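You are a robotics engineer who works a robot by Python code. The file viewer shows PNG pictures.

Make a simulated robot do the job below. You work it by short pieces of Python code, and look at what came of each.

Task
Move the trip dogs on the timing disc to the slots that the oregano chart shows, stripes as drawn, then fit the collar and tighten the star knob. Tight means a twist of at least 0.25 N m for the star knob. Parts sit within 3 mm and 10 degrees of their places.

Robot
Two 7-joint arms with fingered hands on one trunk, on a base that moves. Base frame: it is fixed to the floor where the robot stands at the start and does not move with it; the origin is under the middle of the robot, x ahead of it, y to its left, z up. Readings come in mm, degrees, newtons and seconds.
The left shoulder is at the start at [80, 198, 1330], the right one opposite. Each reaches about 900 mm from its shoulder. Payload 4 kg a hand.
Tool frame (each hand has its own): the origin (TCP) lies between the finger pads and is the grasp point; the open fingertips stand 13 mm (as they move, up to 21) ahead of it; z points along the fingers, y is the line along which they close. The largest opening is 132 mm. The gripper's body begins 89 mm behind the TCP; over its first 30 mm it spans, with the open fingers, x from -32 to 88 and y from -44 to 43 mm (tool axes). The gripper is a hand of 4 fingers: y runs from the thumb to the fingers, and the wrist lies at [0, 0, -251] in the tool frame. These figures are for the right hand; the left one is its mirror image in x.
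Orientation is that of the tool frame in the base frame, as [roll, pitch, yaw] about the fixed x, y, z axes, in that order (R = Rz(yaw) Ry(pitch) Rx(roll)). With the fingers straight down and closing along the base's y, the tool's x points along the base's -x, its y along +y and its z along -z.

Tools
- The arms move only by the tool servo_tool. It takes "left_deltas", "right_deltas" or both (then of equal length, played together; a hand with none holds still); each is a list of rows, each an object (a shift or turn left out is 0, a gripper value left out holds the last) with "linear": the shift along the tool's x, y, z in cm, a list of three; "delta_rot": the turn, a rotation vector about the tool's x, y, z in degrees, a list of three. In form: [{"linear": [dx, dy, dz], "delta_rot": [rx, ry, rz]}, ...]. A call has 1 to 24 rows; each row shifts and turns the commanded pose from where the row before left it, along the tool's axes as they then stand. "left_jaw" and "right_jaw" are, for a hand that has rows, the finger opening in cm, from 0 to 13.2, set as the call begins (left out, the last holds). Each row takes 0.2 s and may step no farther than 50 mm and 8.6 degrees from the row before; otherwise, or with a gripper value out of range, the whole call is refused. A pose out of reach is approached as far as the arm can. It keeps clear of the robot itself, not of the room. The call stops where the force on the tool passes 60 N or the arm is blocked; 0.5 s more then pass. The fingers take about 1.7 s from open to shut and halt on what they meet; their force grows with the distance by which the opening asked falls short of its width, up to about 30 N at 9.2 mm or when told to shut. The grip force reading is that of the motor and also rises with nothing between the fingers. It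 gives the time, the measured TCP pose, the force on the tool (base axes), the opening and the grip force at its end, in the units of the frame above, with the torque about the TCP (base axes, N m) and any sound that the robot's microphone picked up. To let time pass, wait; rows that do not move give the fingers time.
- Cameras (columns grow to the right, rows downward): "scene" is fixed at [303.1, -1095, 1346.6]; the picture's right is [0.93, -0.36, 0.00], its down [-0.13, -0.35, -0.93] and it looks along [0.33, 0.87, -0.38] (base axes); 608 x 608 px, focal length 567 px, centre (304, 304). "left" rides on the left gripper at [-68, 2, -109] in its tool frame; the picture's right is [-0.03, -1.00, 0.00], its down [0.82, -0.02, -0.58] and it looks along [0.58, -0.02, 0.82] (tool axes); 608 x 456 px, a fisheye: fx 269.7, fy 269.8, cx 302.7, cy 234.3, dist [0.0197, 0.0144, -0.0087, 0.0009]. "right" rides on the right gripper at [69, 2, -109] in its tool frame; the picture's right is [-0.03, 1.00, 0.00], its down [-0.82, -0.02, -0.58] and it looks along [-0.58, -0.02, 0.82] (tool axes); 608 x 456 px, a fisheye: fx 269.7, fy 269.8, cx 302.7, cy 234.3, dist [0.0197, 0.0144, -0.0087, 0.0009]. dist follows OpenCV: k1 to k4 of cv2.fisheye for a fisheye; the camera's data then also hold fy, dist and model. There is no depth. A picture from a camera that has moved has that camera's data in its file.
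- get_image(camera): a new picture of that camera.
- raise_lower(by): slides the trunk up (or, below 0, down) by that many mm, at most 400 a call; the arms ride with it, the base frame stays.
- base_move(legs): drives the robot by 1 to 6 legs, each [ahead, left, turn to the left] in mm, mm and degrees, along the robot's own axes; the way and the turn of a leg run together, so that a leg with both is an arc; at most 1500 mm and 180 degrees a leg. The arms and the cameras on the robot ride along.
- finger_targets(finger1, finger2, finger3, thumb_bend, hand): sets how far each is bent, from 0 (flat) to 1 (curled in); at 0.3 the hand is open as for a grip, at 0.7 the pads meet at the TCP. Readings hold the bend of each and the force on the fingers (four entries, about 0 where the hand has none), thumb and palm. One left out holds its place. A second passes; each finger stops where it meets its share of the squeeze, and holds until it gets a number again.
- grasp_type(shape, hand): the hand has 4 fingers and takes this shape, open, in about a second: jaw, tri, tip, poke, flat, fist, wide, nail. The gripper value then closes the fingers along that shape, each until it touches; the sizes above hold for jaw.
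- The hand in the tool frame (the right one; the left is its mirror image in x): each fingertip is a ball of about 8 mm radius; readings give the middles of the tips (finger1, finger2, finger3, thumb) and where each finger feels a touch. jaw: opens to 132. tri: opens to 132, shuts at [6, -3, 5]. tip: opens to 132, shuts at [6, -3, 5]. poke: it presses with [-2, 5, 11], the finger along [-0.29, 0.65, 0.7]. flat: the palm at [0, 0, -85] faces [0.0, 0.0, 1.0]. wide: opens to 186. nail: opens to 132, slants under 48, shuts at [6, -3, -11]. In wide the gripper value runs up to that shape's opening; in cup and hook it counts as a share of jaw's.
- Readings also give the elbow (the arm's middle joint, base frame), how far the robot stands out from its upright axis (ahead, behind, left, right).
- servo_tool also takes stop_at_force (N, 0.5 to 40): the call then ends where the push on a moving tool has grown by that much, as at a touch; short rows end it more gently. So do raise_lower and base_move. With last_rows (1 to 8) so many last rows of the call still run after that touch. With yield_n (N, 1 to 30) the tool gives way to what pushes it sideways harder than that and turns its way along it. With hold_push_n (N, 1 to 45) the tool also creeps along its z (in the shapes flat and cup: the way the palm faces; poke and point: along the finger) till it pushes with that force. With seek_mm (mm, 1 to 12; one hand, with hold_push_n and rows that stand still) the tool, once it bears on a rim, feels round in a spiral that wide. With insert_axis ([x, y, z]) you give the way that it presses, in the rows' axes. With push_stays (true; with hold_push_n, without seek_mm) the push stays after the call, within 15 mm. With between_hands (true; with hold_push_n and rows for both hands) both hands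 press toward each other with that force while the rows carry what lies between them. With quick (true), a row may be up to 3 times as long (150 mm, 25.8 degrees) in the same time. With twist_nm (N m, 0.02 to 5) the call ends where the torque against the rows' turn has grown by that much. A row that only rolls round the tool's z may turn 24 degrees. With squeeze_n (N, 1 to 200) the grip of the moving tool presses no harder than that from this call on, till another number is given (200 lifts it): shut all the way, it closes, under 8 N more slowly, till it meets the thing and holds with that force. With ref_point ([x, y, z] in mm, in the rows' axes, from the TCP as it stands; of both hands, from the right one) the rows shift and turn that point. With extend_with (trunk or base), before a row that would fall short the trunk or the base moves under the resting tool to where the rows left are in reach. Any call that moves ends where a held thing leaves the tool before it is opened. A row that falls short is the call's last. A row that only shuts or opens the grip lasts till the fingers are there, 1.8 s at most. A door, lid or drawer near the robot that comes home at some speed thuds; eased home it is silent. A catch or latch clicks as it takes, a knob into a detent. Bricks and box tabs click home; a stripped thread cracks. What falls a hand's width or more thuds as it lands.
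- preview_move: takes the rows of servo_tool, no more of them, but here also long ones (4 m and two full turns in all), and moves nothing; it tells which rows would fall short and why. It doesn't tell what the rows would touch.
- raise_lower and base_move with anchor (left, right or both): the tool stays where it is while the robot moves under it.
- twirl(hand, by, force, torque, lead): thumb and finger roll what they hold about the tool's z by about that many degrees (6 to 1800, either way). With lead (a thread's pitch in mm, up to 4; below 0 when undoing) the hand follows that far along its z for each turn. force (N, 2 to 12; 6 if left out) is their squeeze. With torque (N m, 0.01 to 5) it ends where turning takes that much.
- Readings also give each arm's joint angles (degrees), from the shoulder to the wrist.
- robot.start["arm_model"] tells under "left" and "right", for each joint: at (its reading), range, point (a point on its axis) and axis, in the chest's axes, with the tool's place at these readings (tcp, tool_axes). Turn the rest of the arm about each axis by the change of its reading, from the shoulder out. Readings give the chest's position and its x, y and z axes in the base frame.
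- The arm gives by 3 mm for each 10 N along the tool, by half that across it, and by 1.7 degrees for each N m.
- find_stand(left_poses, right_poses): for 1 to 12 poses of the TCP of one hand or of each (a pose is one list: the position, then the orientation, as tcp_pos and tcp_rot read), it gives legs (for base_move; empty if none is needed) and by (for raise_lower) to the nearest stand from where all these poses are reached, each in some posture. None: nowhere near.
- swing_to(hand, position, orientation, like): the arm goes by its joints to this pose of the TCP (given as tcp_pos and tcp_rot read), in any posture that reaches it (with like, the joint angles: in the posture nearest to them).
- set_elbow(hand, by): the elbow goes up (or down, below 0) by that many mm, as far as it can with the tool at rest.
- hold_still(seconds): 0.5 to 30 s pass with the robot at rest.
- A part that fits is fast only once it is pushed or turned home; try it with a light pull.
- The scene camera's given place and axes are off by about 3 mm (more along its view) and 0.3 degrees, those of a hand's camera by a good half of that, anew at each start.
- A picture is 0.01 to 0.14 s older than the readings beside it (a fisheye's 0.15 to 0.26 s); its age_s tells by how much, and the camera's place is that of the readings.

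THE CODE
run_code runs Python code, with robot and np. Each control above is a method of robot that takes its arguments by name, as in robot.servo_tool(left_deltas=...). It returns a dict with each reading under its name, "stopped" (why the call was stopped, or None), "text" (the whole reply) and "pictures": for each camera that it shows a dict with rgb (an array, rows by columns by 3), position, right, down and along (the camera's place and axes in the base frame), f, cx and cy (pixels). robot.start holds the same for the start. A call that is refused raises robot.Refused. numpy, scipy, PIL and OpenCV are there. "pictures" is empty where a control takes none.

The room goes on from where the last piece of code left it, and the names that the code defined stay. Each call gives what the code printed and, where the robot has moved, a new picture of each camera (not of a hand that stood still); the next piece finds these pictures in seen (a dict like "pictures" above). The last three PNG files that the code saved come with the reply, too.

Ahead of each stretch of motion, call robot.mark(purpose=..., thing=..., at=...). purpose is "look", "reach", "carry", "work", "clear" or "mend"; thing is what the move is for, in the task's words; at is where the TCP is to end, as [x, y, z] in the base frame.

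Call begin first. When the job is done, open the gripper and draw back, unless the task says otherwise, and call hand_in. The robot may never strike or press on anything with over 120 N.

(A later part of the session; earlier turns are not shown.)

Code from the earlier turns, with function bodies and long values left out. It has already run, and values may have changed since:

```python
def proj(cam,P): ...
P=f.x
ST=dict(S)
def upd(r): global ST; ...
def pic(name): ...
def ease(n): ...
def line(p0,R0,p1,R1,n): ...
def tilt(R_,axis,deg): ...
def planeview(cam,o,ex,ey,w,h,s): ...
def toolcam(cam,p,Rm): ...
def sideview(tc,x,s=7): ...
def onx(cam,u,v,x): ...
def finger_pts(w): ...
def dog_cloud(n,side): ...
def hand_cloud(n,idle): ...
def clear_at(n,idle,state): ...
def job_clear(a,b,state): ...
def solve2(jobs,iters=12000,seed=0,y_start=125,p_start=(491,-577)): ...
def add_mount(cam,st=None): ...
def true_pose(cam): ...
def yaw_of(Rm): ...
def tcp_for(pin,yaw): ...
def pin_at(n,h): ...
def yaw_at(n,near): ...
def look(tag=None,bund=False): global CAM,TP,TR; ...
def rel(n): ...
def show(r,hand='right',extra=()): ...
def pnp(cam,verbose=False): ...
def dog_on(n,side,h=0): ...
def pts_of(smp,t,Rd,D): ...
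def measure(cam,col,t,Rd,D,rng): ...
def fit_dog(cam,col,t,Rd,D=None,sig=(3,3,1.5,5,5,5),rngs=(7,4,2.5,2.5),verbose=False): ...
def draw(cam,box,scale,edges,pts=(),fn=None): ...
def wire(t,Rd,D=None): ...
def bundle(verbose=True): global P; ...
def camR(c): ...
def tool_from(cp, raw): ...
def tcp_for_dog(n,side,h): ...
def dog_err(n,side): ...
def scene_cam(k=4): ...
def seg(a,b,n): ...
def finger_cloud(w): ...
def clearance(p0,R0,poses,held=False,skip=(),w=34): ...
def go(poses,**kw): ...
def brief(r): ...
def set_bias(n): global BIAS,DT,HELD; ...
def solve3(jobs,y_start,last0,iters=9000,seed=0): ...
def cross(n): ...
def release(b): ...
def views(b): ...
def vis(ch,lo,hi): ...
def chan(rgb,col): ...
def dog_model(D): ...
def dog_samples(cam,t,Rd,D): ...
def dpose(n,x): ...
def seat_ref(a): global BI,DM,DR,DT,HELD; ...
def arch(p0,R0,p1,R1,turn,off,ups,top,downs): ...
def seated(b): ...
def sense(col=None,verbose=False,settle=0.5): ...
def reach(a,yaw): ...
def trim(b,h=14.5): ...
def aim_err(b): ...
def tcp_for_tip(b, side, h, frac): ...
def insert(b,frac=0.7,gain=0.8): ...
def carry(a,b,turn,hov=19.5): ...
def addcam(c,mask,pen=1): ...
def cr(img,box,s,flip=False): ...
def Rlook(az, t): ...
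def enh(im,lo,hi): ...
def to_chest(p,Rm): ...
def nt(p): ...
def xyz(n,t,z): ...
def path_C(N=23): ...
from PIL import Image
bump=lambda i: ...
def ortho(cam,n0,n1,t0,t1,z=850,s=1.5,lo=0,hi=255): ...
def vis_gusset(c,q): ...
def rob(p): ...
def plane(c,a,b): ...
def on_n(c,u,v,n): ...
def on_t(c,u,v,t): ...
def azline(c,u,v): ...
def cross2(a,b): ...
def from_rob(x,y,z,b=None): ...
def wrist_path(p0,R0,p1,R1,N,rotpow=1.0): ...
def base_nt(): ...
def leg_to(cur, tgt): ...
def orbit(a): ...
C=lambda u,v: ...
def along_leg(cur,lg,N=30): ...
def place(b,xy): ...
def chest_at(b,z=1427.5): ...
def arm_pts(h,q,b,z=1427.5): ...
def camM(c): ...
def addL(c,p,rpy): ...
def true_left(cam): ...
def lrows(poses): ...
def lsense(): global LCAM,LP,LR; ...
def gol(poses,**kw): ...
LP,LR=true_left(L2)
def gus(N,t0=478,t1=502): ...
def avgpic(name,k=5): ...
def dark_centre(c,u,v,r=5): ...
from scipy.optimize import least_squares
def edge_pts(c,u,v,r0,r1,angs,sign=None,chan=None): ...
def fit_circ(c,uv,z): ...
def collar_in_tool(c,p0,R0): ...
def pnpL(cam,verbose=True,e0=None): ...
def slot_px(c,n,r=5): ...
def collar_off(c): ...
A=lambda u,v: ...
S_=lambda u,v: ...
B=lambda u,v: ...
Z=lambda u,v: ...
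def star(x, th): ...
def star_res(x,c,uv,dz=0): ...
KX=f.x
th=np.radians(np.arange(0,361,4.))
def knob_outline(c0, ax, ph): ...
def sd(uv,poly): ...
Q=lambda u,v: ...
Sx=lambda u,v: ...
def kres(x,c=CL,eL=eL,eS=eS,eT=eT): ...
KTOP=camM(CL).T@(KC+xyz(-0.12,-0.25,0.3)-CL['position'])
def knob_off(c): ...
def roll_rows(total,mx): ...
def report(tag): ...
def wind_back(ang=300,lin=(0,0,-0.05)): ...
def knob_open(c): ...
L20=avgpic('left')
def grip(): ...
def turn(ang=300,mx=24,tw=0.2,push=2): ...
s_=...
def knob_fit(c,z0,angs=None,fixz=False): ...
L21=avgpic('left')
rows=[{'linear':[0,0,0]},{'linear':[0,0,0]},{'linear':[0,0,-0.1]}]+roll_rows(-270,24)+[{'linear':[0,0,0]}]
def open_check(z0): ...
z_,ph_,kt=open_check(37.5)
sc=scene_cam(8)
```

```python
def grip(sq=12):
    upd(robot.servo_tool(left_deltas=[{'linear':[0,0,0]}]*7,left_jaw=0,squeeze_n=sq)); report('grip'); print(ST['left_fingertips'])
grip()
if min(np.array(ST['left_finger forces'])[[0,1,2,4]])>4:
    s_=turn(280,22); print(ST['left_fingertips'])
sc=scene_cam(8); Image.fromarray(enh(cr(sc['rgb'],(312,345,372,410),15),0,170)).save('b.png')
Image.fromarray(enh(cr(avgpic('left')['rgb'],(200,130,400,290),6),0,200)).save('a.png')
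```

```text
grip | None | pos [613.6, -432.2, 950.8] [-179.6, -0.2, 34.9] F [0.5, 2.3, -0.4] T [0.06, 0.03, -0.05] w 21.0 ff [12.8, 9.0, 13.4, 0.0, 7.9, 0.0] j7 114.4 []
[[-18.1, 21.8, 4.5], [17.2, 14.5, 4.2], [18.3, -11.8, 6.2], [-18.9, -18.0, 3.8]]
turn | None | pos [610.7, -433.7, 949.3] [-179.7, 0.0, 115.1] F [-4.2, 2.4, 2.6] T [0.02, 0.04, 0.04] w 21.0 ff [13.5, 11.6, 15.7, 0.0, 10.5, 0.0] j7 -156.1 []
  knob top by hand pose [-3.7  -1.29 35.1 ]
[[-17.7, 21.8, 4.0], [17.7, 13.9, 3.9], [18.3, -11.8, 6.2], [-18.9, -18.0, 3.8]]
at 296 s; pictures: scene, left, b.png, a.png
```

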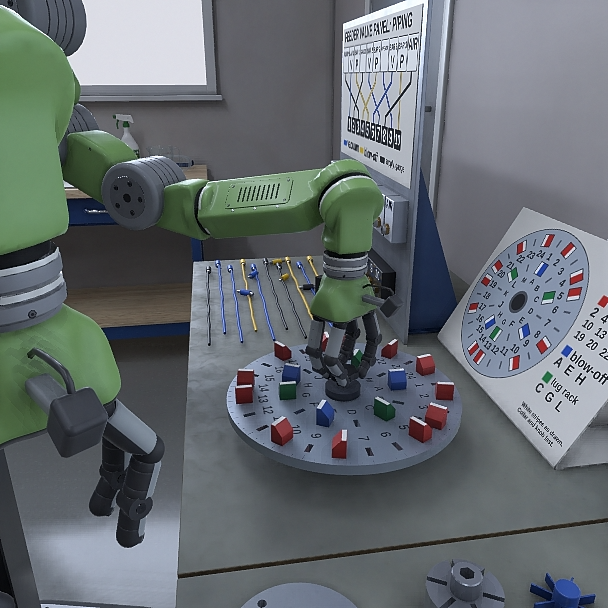

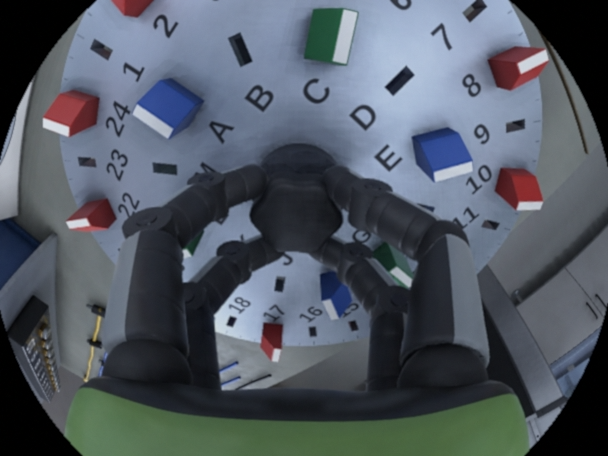

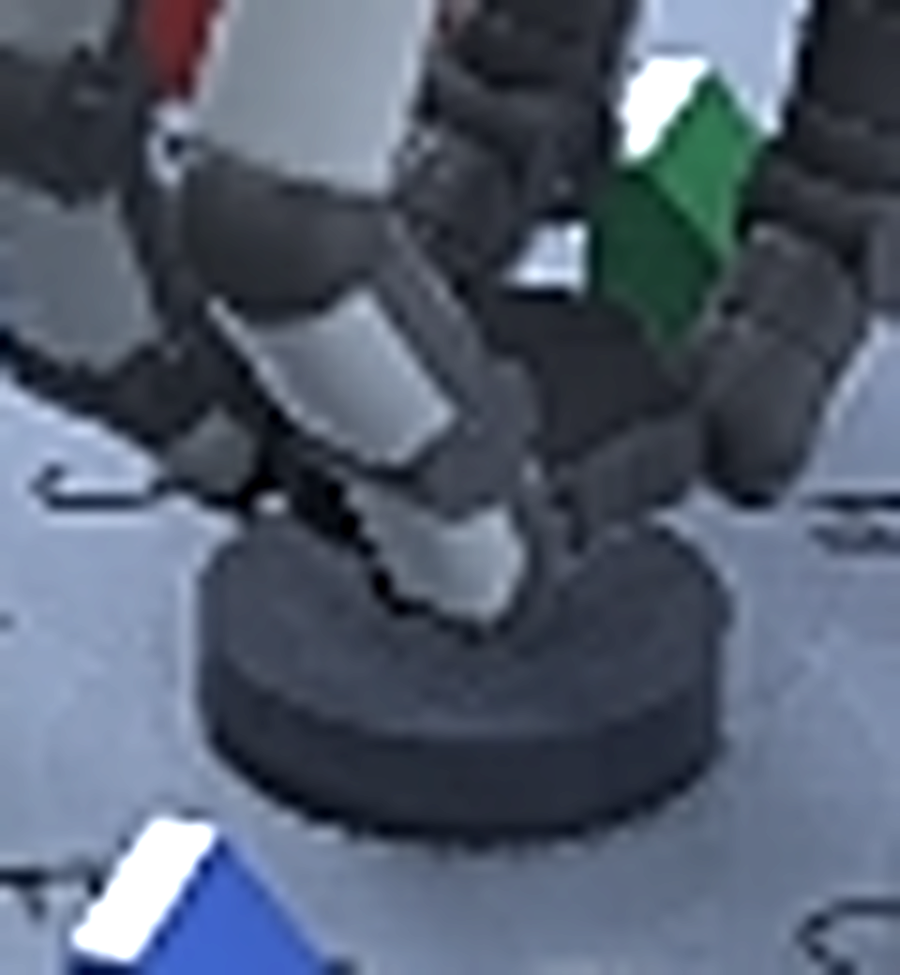

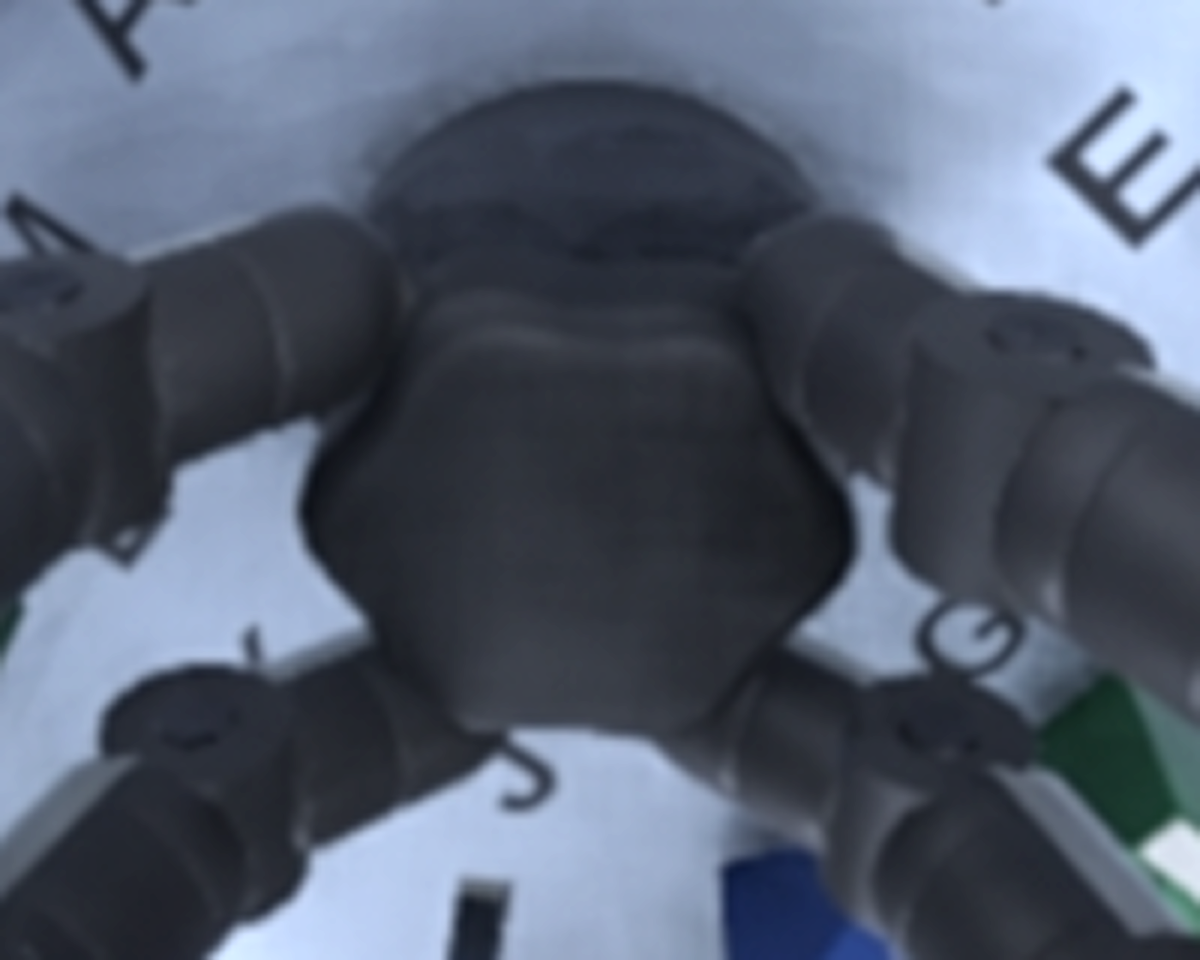

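```python
def wind_back(ang=300,lin=(0,0,-0.08)):
    rows=[{'linear':[0,0,0]},{'linear':[0,0,0]},{'linear':list(lin)}]+roll_rows(-ang,24)+[{'linear':[0,0,0]}]
    upd(robot.servo_tool(left_deltas=rows,left_jaw=4.4)); report('back')
wind_back(300,(-0.03,0.05,-0.08)); z_,ph_,kt=open_check(36.5)
grip(); s_=turn(300,24); print(ST['left_fingertips'])
if s_ is None:
    wind_back(300); z_,ph_,kt=open_check(35.5)
sc=scene_cam(8); Image.fromarray(enh(cr(sc['rgb'],(312,345,372,410),15),0,150)).save('b.png')
```

```text
back | None | pos [612.9, -434.9, 950.9] [-179.8, -0.2, 55.3] F [0.2, -0.2, -0.3] T [0.01, 0.0, 0.01] w 44.3 ff [0.0, 0.0, 0.0, 0.1, 0.0, 0.0] j7 134.8 []
top 36.56 phase 22.0 tool y 25.3 knob in raw tool [-0.83  1.16 -2.74]
grip | None | pos [611.9, -434.9, 949.0] [-179.7, -0.4, 55.1] F [-2.0, 3.3, -1.0] T [0.05, 0.05, -0.04] w 19.3 ff [12.8, 9.8, 15.7, 0.0, 10.5, 0.0] j7 134.6 []
[[-18.6, 20.6, 4.2], [18.2, 14.1, 3.0], [17.9, -13.4, 7.4], [-18.8, -16.6, 3.7]]
turn | None | pos [610.3, -434.1, 947.2] [-179.9, -0.1, 115.0] F [-6.0, 1.6, 2.6] T [-0.01, 0.04, 0.05] w 18.5 ff [12.8, 12.8, 17.5, 0.0, 12.7, 0.0] j7 -156.5 []
  knob top by hand pose [-3.15 -1.32 32.78]
[[-18.6, 20.6, 4.2], [18.2, 14.1, 3.0], [17.9, -13.4, 7.4], [-18.8, -16.6, 3.7]]
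back | None | pos [614.4, -435.2, 947.7] [179.6, 0.1, 55.4] F [0.1, -0.3, -0.1] T [0.03, 0.01, 0.02] w 44.9 ff [0.1, 0.0, 0.0, 0.1, 0.0, 0.1] j7 135.5 []
top 35.55 phase 22.7 tool y 25.4 knob in raw tool [-1.1   0.77 -3.33]
at 312 s; pictures: scene, left, a.png, b.png
```

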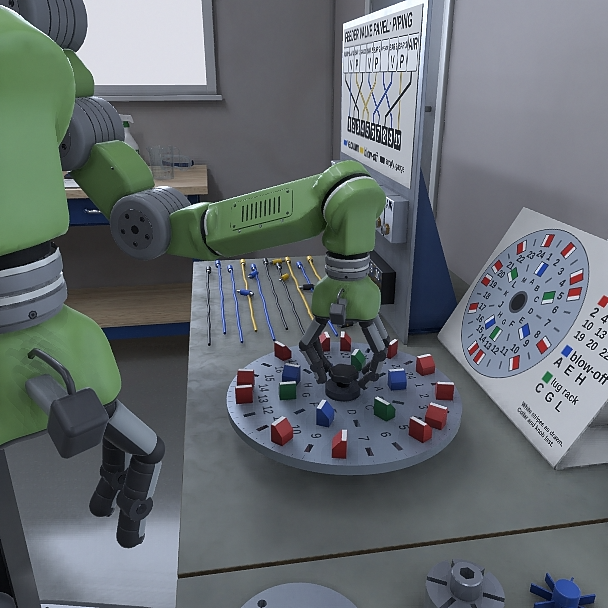

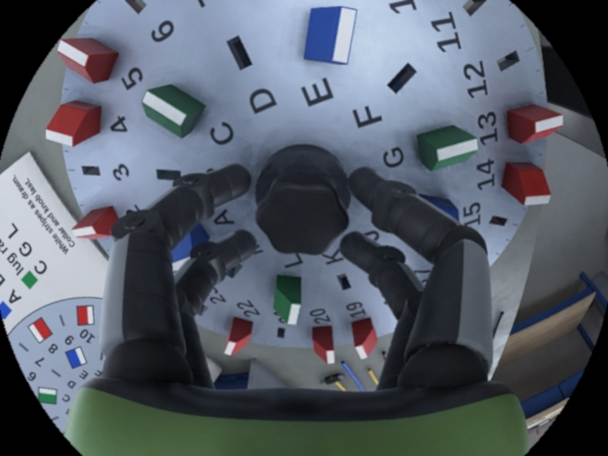

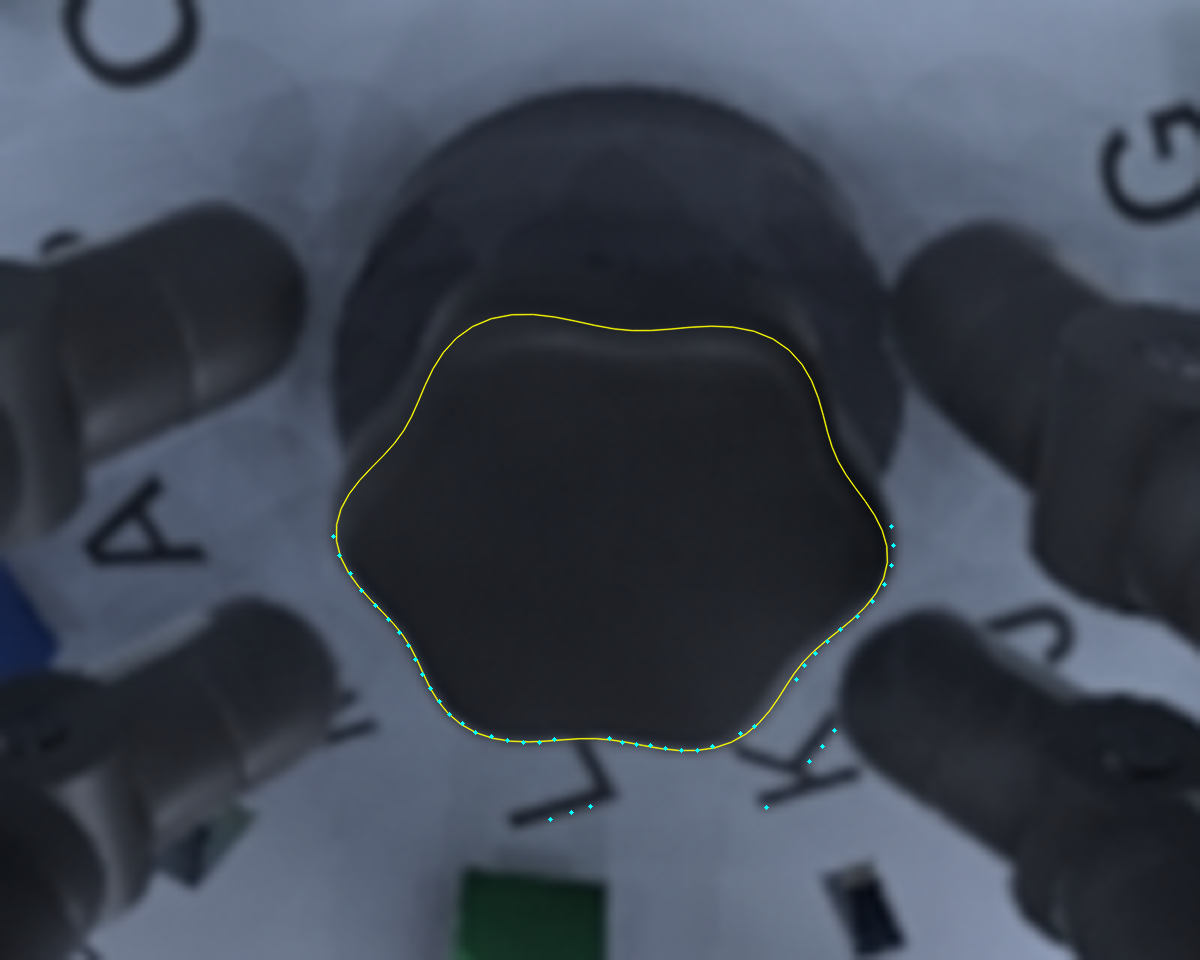

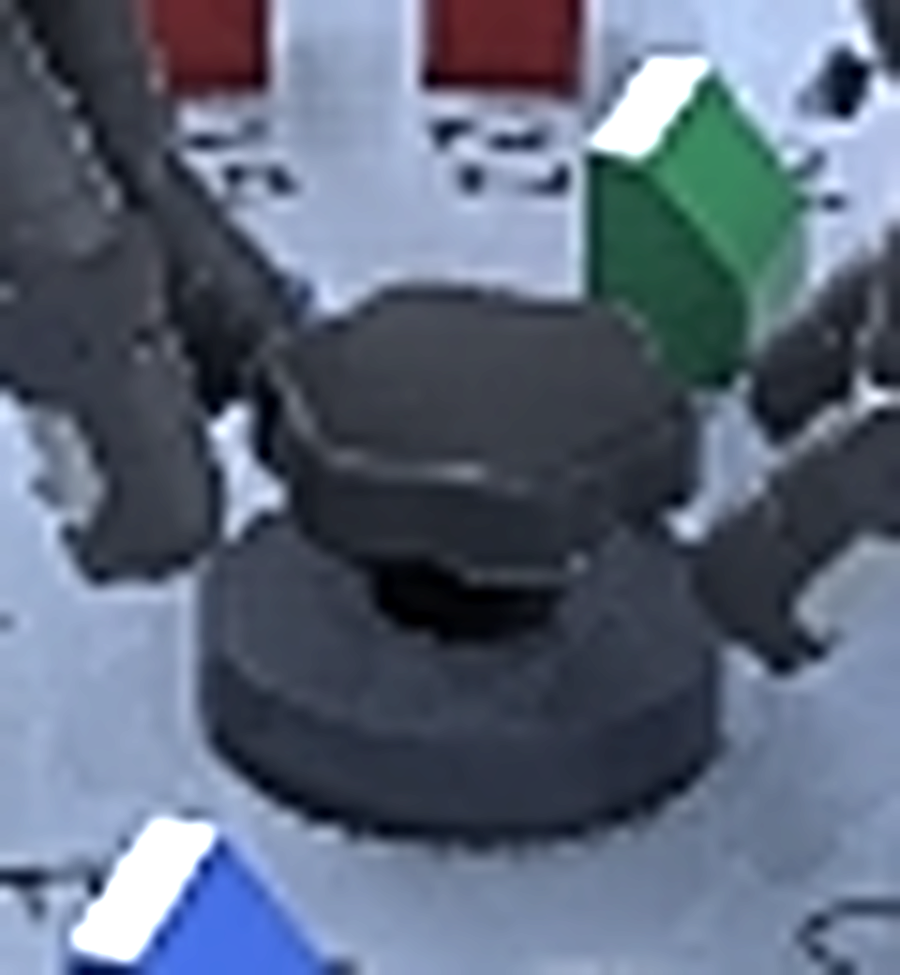

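```python
def grip(sq=12,lin=(0,0,0)):
    upd(robot.servo_tool(left_deltas=[{'linear':list(lin)}]+[{'linear':[0,0,0]}]*6,left_jaw=0,squeeze_n=sq)); report('grip'); print(ST['left_fingertips'],ST['left_touch'])
grip(12,(-0.04,-0.06,-0.2))
ds=[12,22,22,22,20,18,16,14]+[12]*12+[10]
print(sum(ds))
upd(robot.servo_tool(left_deltas=[{'delta_rot':[0,0,d]} for d in ds],hold_push_n=2,twist_nm=0.15)); report('turn')
print(ST['text'][-700:])
sc=scene_cam(8); Image.fromarray(enh(cr(sc['rgb'],(312,345,372,410),15),0,150)).save('b.png')
```

```text
grip | None | pos [613.8, -434.2, 949.1] [179.8, 0.0, 55.3] F [-2.1, 3.1, 1.6] T [0.04, 0.06, -0.04] w 21.8 ff [2.1, 0.5, 4.8, 0.0, 0.6, 0.0] j7 134.9 []
[[-17.9, 22.6, 6.5], [18.0, 18.8, 4.9], [18.4, -16.1, 7.2], [-19.0, -19.4, 5.2]] [[-13.6, 19.8, 5.9], [12.3, 14.4, 5.8], [13.1, -13.2, 6.5], [-12.7, -16.8, 4.9]]
300
turn | None | pos [611.5, -433.9, 947.9] [-179.9, -0.3, 115.1] F [-5.4, 1.8, 1.7] T [0.02, 0.04, 0.06] w 18.3 ff [12.4, 12.8, 16.5, 0.0, 11.3, 0.0] j7 -156.6 []
.01, -0.02]
right_width: 60.1
right_grasp_force: 0.1
right_shape: tip
right_bend: [0.52, 0.52, 0.52, 0.52]
right_finger forces: [0.1, 0.1, 0.0, 0.0, 0.1, 0.0]
right_fingertips: [[18.2, 37.7, 5.0], [-17.5, 37.8, 5.0], [-18.0, -38.0, 5.0], [18.6, -37.5, 5.8]]
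right_joint angles: [37.1, -32.7, 94.4, 54.7, 111.6, 157.8, -155.0]
right_elbow: [118.3, -544.4, 1238.3]
left joints allow a turn about the tool's z of: [20.0, -330.0]
trunk travel left (down, up): [-837.0, 3.0]
robot x, y, heading: [97.8, -262.5, -25.9]
stands out: [617.0, 275.0, 281.0, 489.0]
chest position: [101.5, -265.6, 1426.1]
chest axes: [[0.9016, -0.4325, -0.0008], [0.4325, 0.9016, 0.0005], [0.0005, -0.0008, 1.0]]
stops so far: 1
at 319 s; pictures: scene, left, b.png
```

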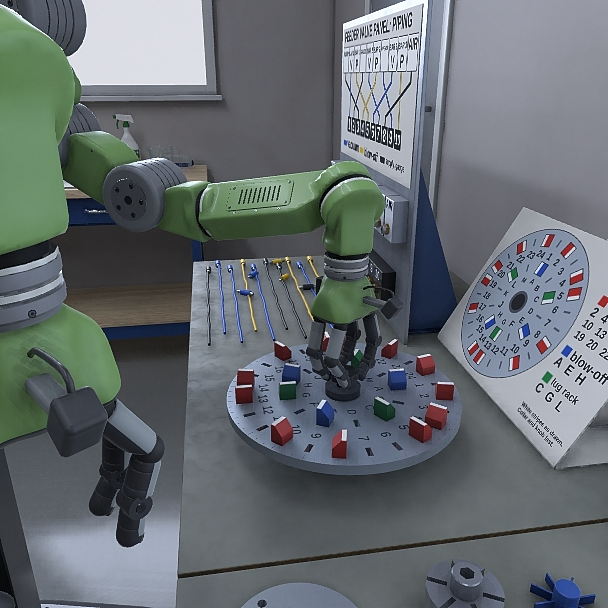

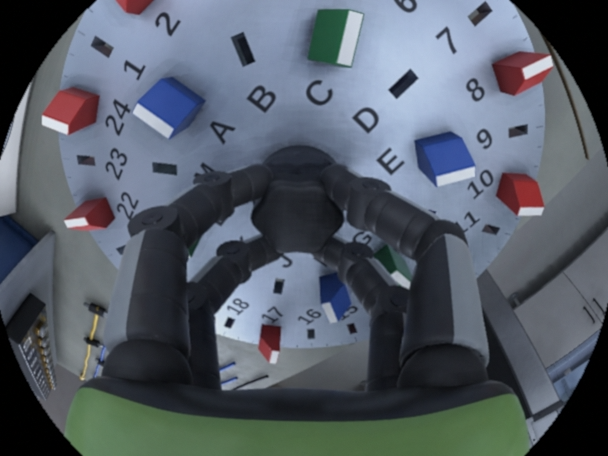

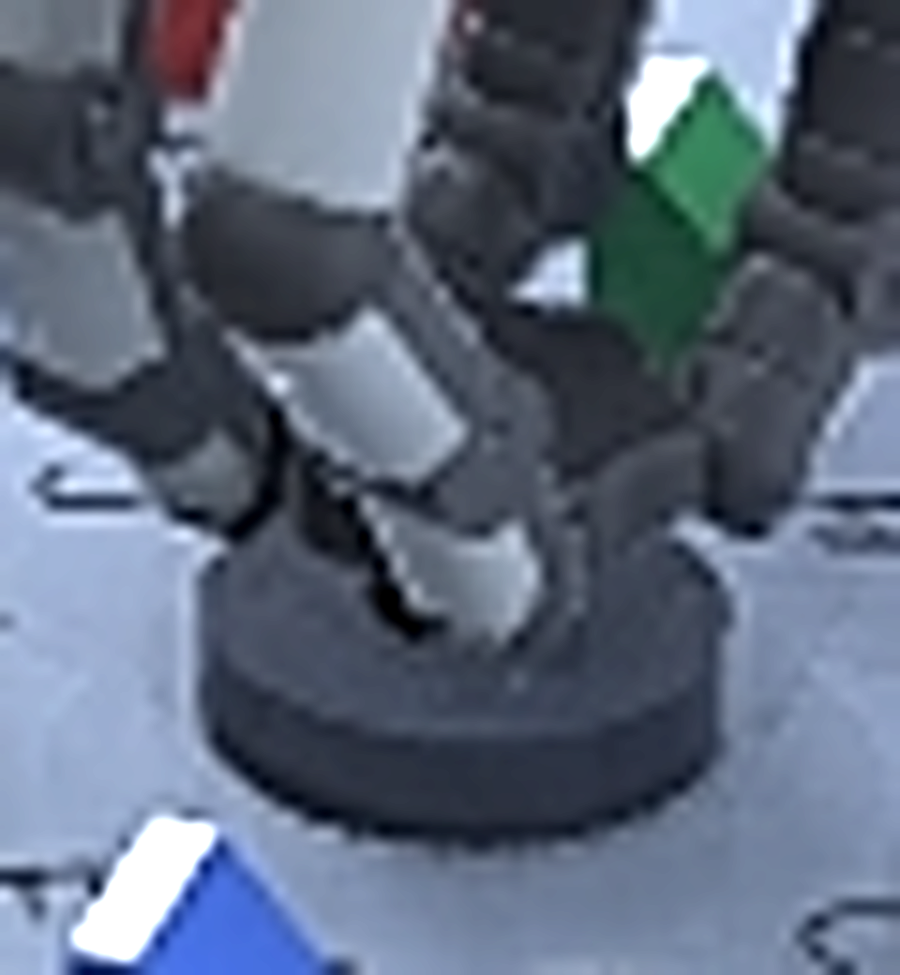

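```python
wind_back(300,(0,0,-0.12)); z_,ph_,kt=open_check(34.5)
def grip(sq=12,lin=(0,0,0),n=9):
    upd(robot.servo_tool(left_deltas=[{'linear':list(lin)}]+[{'linear':[0,0,0]}]*n,left_jaw=0,squeeze_n=sq)); report('grip'); print(ST['left_fingertips'],ST['left_touch'])
d_=np.clip(kt-np.array([-0.7,1.5,-1.2]),-1.5,1.5)*0.08
grip(14,d_)
y_a=ST['left_tcp_rot'][2]
upd(robot.servo_tool(left_deltas=[{'delta_rot':[0,0,d]} for d in [6]+[10]*23],hold_push_n=2,twist_nm=0.15)); report('turn')
print('turned',(y_a-ST['left_tcp_rot'][2])%360)
sc=scene_cam(8); Image.fromarray(enh(cr(sc['rgb'],(312,345,372,410),15),0,150)).save('b.png')
```

```text
back | None | pos [614.6, -435.2, 949.6] [-179.8, -0.2, 55.3] F [-0.2, -0.1, 0.6] T [0.01, 0.01, -0.02] w 45.6 ff [0.1, 0.0, 0.1, 0.0, 0.0, 0.0] j7 134.6 []
top 34.56 phase 25.6 tool y 25.3 knob in raw tool [-0.79  1.35 -0.98]
grip | None | pos [614.1, -434.9, 949.7] [-179.8, -0.3, 55.1] F [-3.1, 1.2, 2.6] T [0.04, -0.01, -0.05] w 6.9 ff [11.0, 19.6, 8.9, 0.1, 20.0, 0.0] j7 134.3 []
[[-18.1, 17.0, 4.6], [17.6, 15.0, 6.9], [17.9, -16.5, 4.0], [-20.0, -13.3, 7.8]] [[-13.8, 14.3, 3.5], [13.8, 13.3, 6.8], [14.1, -12.8, 3.8], [-17.1, -10.6, 8.3]]
turn | stopped in row 6 (left hand): the torque grew by the amount asked; the commanded pose is now the measured one | pos [614.9, -435.5, 949.3] [180.0, -0.3, 8.3] F [-0.1, -0.2, -0.5] T [-0.05, 0.03, -0.15] w 5.9 ff [14.5, 23.3, 11.1, 0.0, 22.7, 0.0] j7 88.8 []
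turned 46.8
at 329 s; pictures: scene, left, a.png, b.png
```

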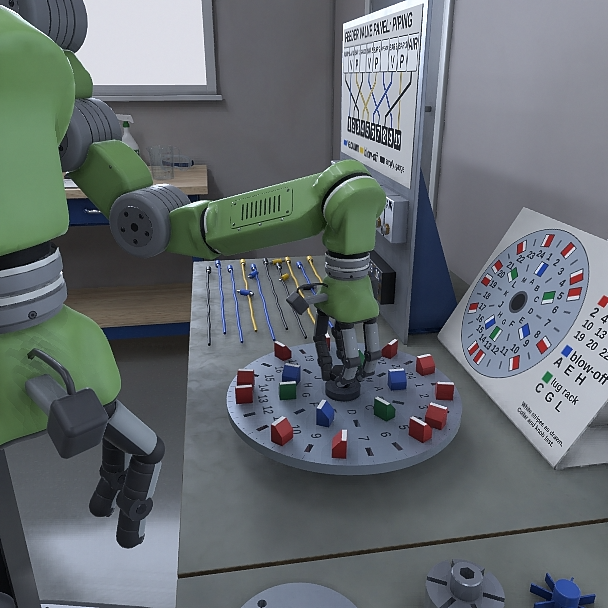

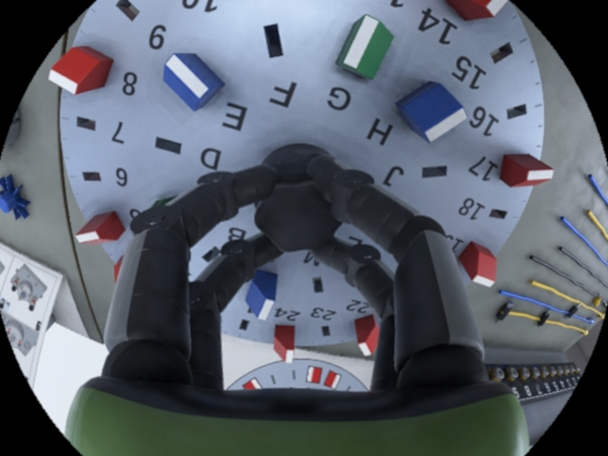

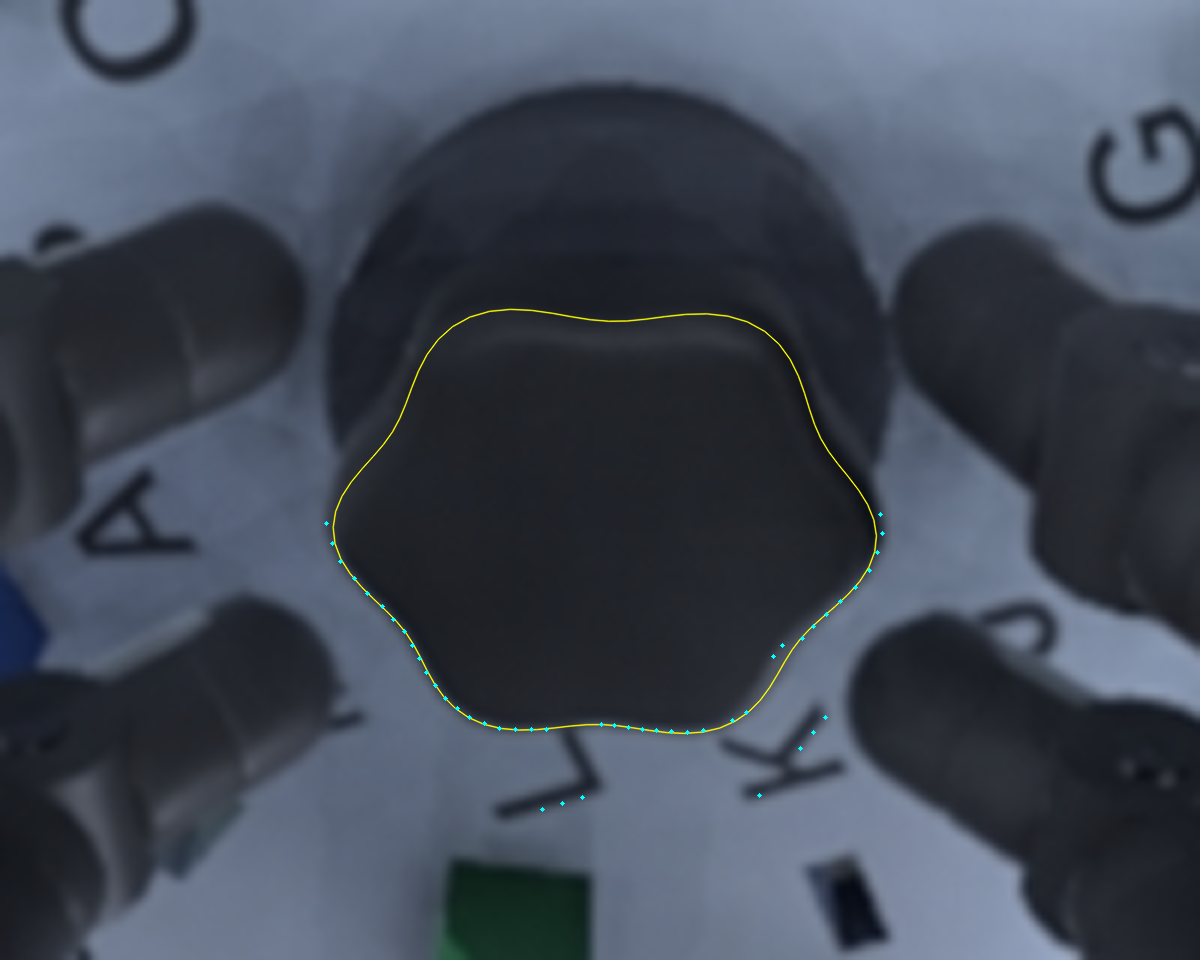

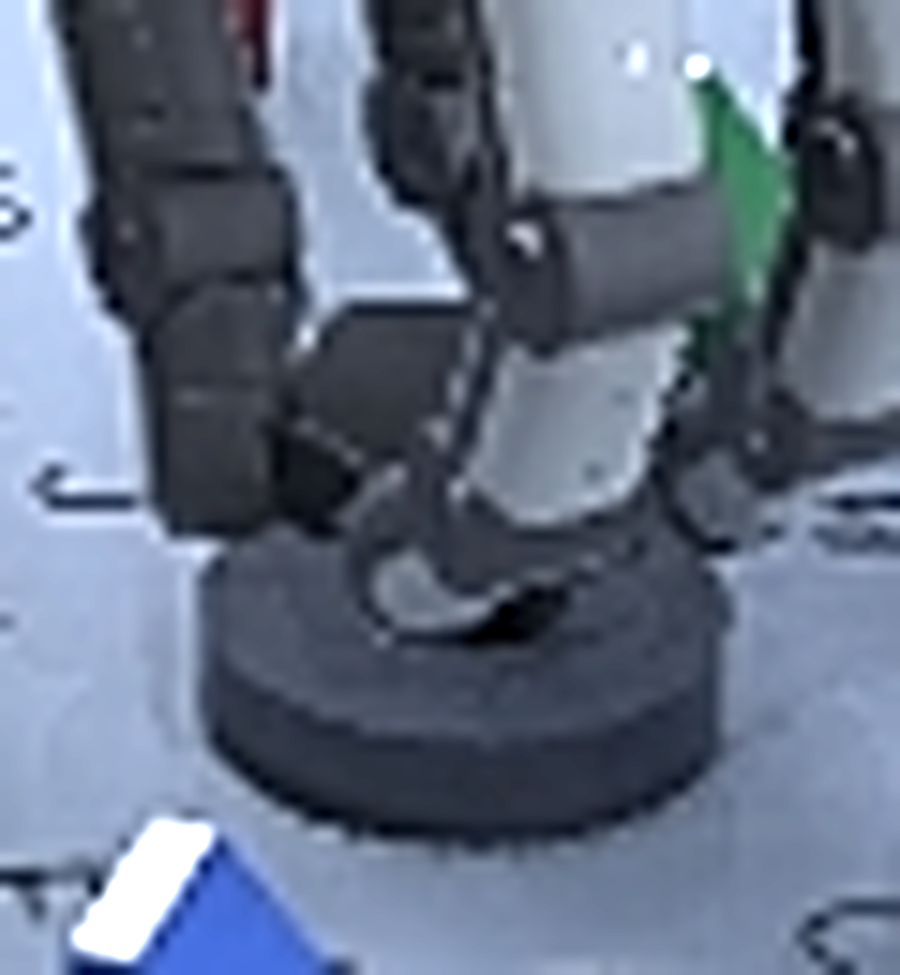

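```python
def tighten(deg,step=2.0,guard=0.8):
    n=int(np.ceil(deg/step))
    upd(robot.servo_tool(left_deltas=[{'delta_rot':[0,0,deg/n]}]*n+[{'linear':[0,0,0]}]*2,twist_nm=guard)); report('tighten')
    return ST['left_ft_torque'][2]
tq=tighten(8)
c=avgpic('left'); print(knob_fit(c,34.3,list(range(10,32,3))+list(range(78,104,3))+list(range(150,190,3)),True)[:2],ST['left_touch'])
```

```text
tighten | None | pos [615.1, -435.6, 949.3] [-179.8, -0.1, 0.6] F [0.2, -1.2, -0.4] T [-0.06, -0.06, 0.24] w 6.0 ff [13.2, 28.8, 8.6, 0.0, 26.8, 0.0] j7 81.2 []
(np.float64(34.310032808198784), np.float64(41.79093965871265)) [[-15.2, 13.5, 4.0], [13.3, 11.7, 6.1], [14.3, -11.4, 2.9], [-19.4, -10.4, 5.3]]
at 330 s; pictures: scene, left, a.png
```

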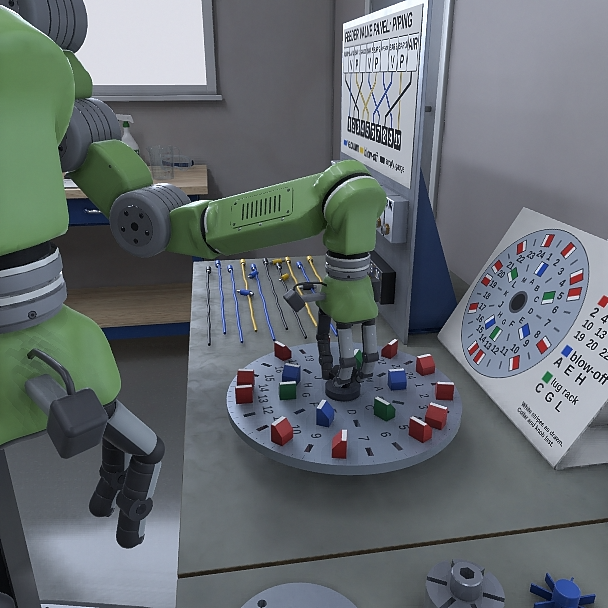

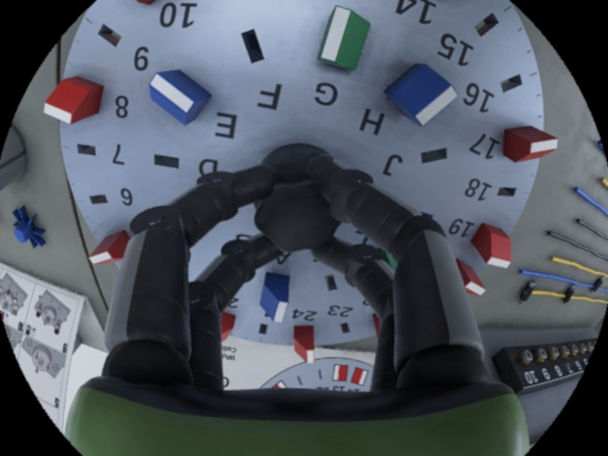

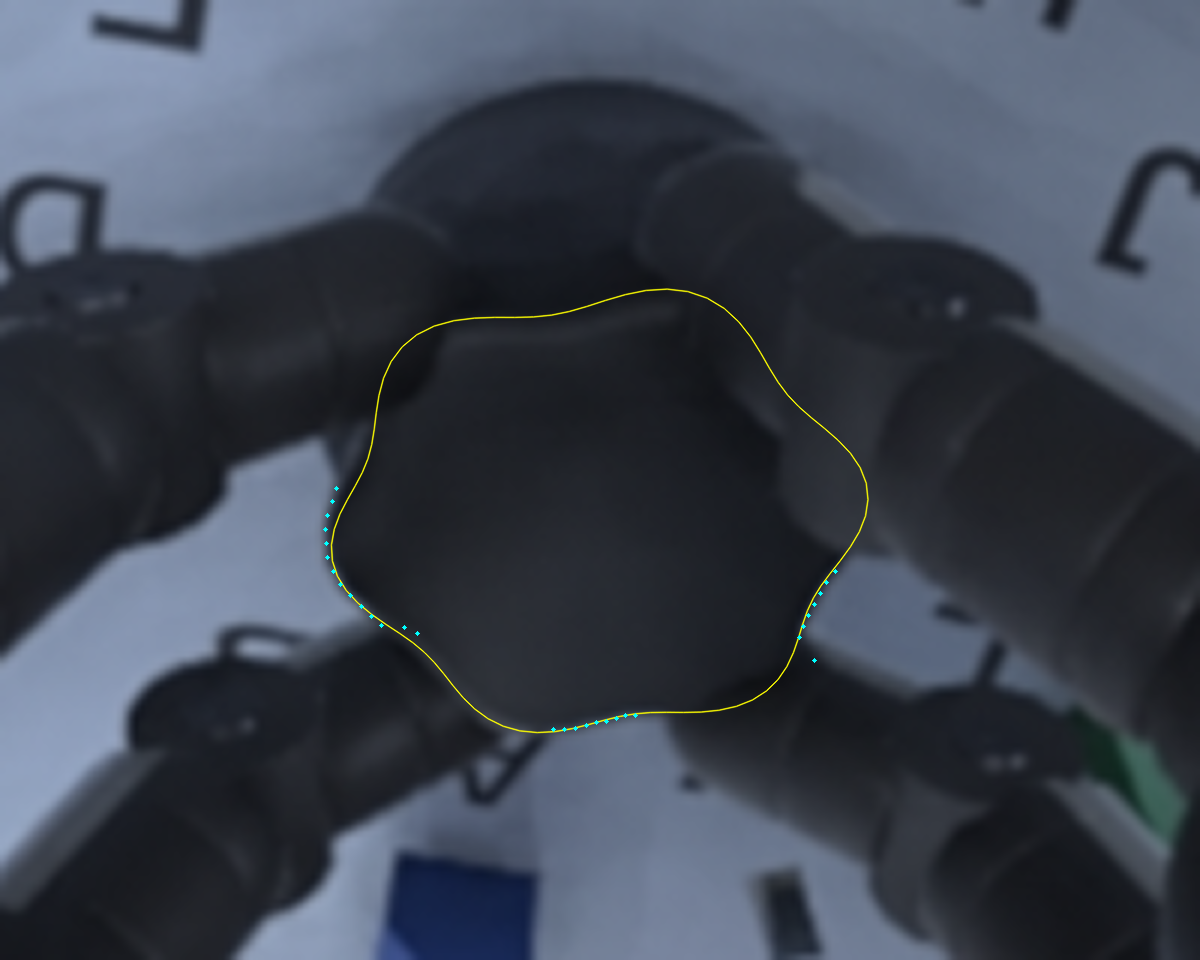

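```python
tq=tighten(6)
c=avgpic('left'); print(knob_fit(c,34.3,list(range(10,32,3))+list(range(78,104,3))+list(range(150,190,3)),True)[:2],ST['left_touch'],ST['left_fingertips'])
print([l for l in ST['text'].split('\n') if not l.startswith(('left_','right_'))])
```

```text
tighten | None | pos [613.4, -435.8, 949.4] [-179.8, -0.2, -5.3] F [1.4, -1.3, -1.1] T [0.0, -0.04, 0.27] w 6.0 ff [13.1, 29.3, 8.7, 0.0, 27.7, 0.1] j7 75.4 []
(np.float64(34.31078382478141), np.float64(35.50980491529528)) [[-14.9, 13.6, 3.8], [15.0, 12.7, 6.4], [14.4, -11.0, 2.7], [-19.2, -10.4, 5.2]] [[-18.1, 17.0, 4.6], [18.2, 13.1, 6.0], [18.1, -14.3, 4.0], [-22.8, -9.7, 7.2]]
['t: 331.2', "left joints allow a turn about the tool's z of: [260.0, -100.0]", 'trunk travel left (down, up): [-837.0, 3.0]', 'robot x, y, heading: [97.8, -262.5, -25.9]', 'stands out: [597.0, 275.0, 280.0, 489.0]', 'chest position: [101.3, -268.4, 1426.3]', 'chest axes: [[0.9016, -0.4326, -0.0022], [0.4326, 0.9016, 0.001], [0.0015, -0.0018, 1.0]]', 'stops so far: 1']
at 331 s; pictures: scene, left, a.png
```

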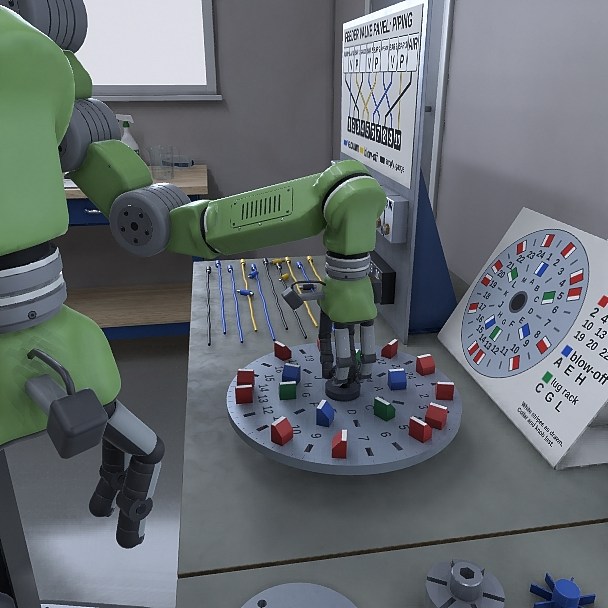

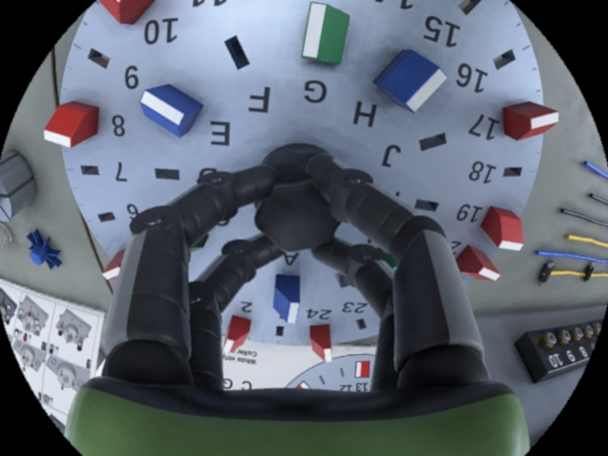

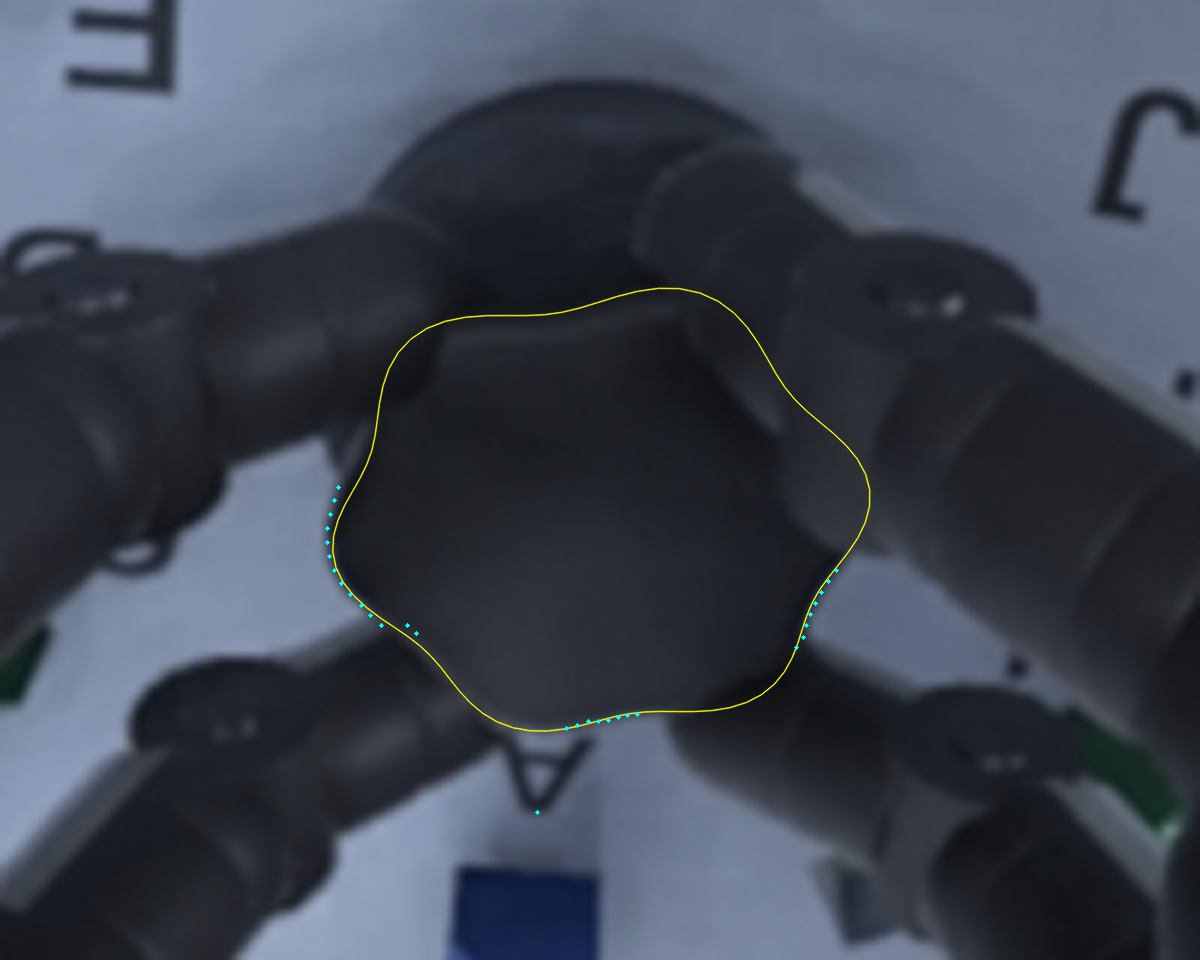

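```python
tq=tighten(25,3.2,0.25)
c=avgpic('left'); print(knob_fit(c,34.2,list(range(10,32,3))+list(range(78,104,3))+list(range(150,190,3)),True)[:2],ST['left_touch'],ST['left_fingertips'])
print([l for l in ST['text'].split('\n') if not l.startswith(('left_','right_'))])
```

```text
tighten | None | pos [614.6, -436.4, 949.4] [179.9, -0.4, -30.0] F [-0.4, -3.1, -0.9] T [-0.09, -0.06, 0.38] w 5.2 ff [13.1, 33.5, 8.1, 0.0, 31.8, 0.0] j7 51.7 []
(np.float64(34.2055051104503), np.float64(13.915422223469502)) [[-15.1, 14.2, 4.3], [14.1, 11.5, 5.9], [13.6, -9.4, 2.7], [-18.7, -8.3, 3.6]] [[-18.1, 18.1, 4.2], [18.4, 11.8, 6.7], [18.1, -14.3, 4.0], [-24.2, -8.7, 6.7]]
['t: 333.7', "left joints allow a turn about the tool's z of: [230.0, -120.0]", 'trunk travel left (down, up): [-837.0, 3.0]', 'robot x, y, heading: [97.8, -262.5, -25.9]', 'stands out: [596.0, 275.0, 280.0, 490.0]', 'chest position: [102.3, -266.6, 1427.7]', 'chest axes: [[0.9015, -0.4327, -0.0023], [0.4327, 0.9015, 0.0013], [0.0015, -0.0022, 1.0]]', 'stops so far: 1']
at 334 s; pictures: scene, left, a.png
```

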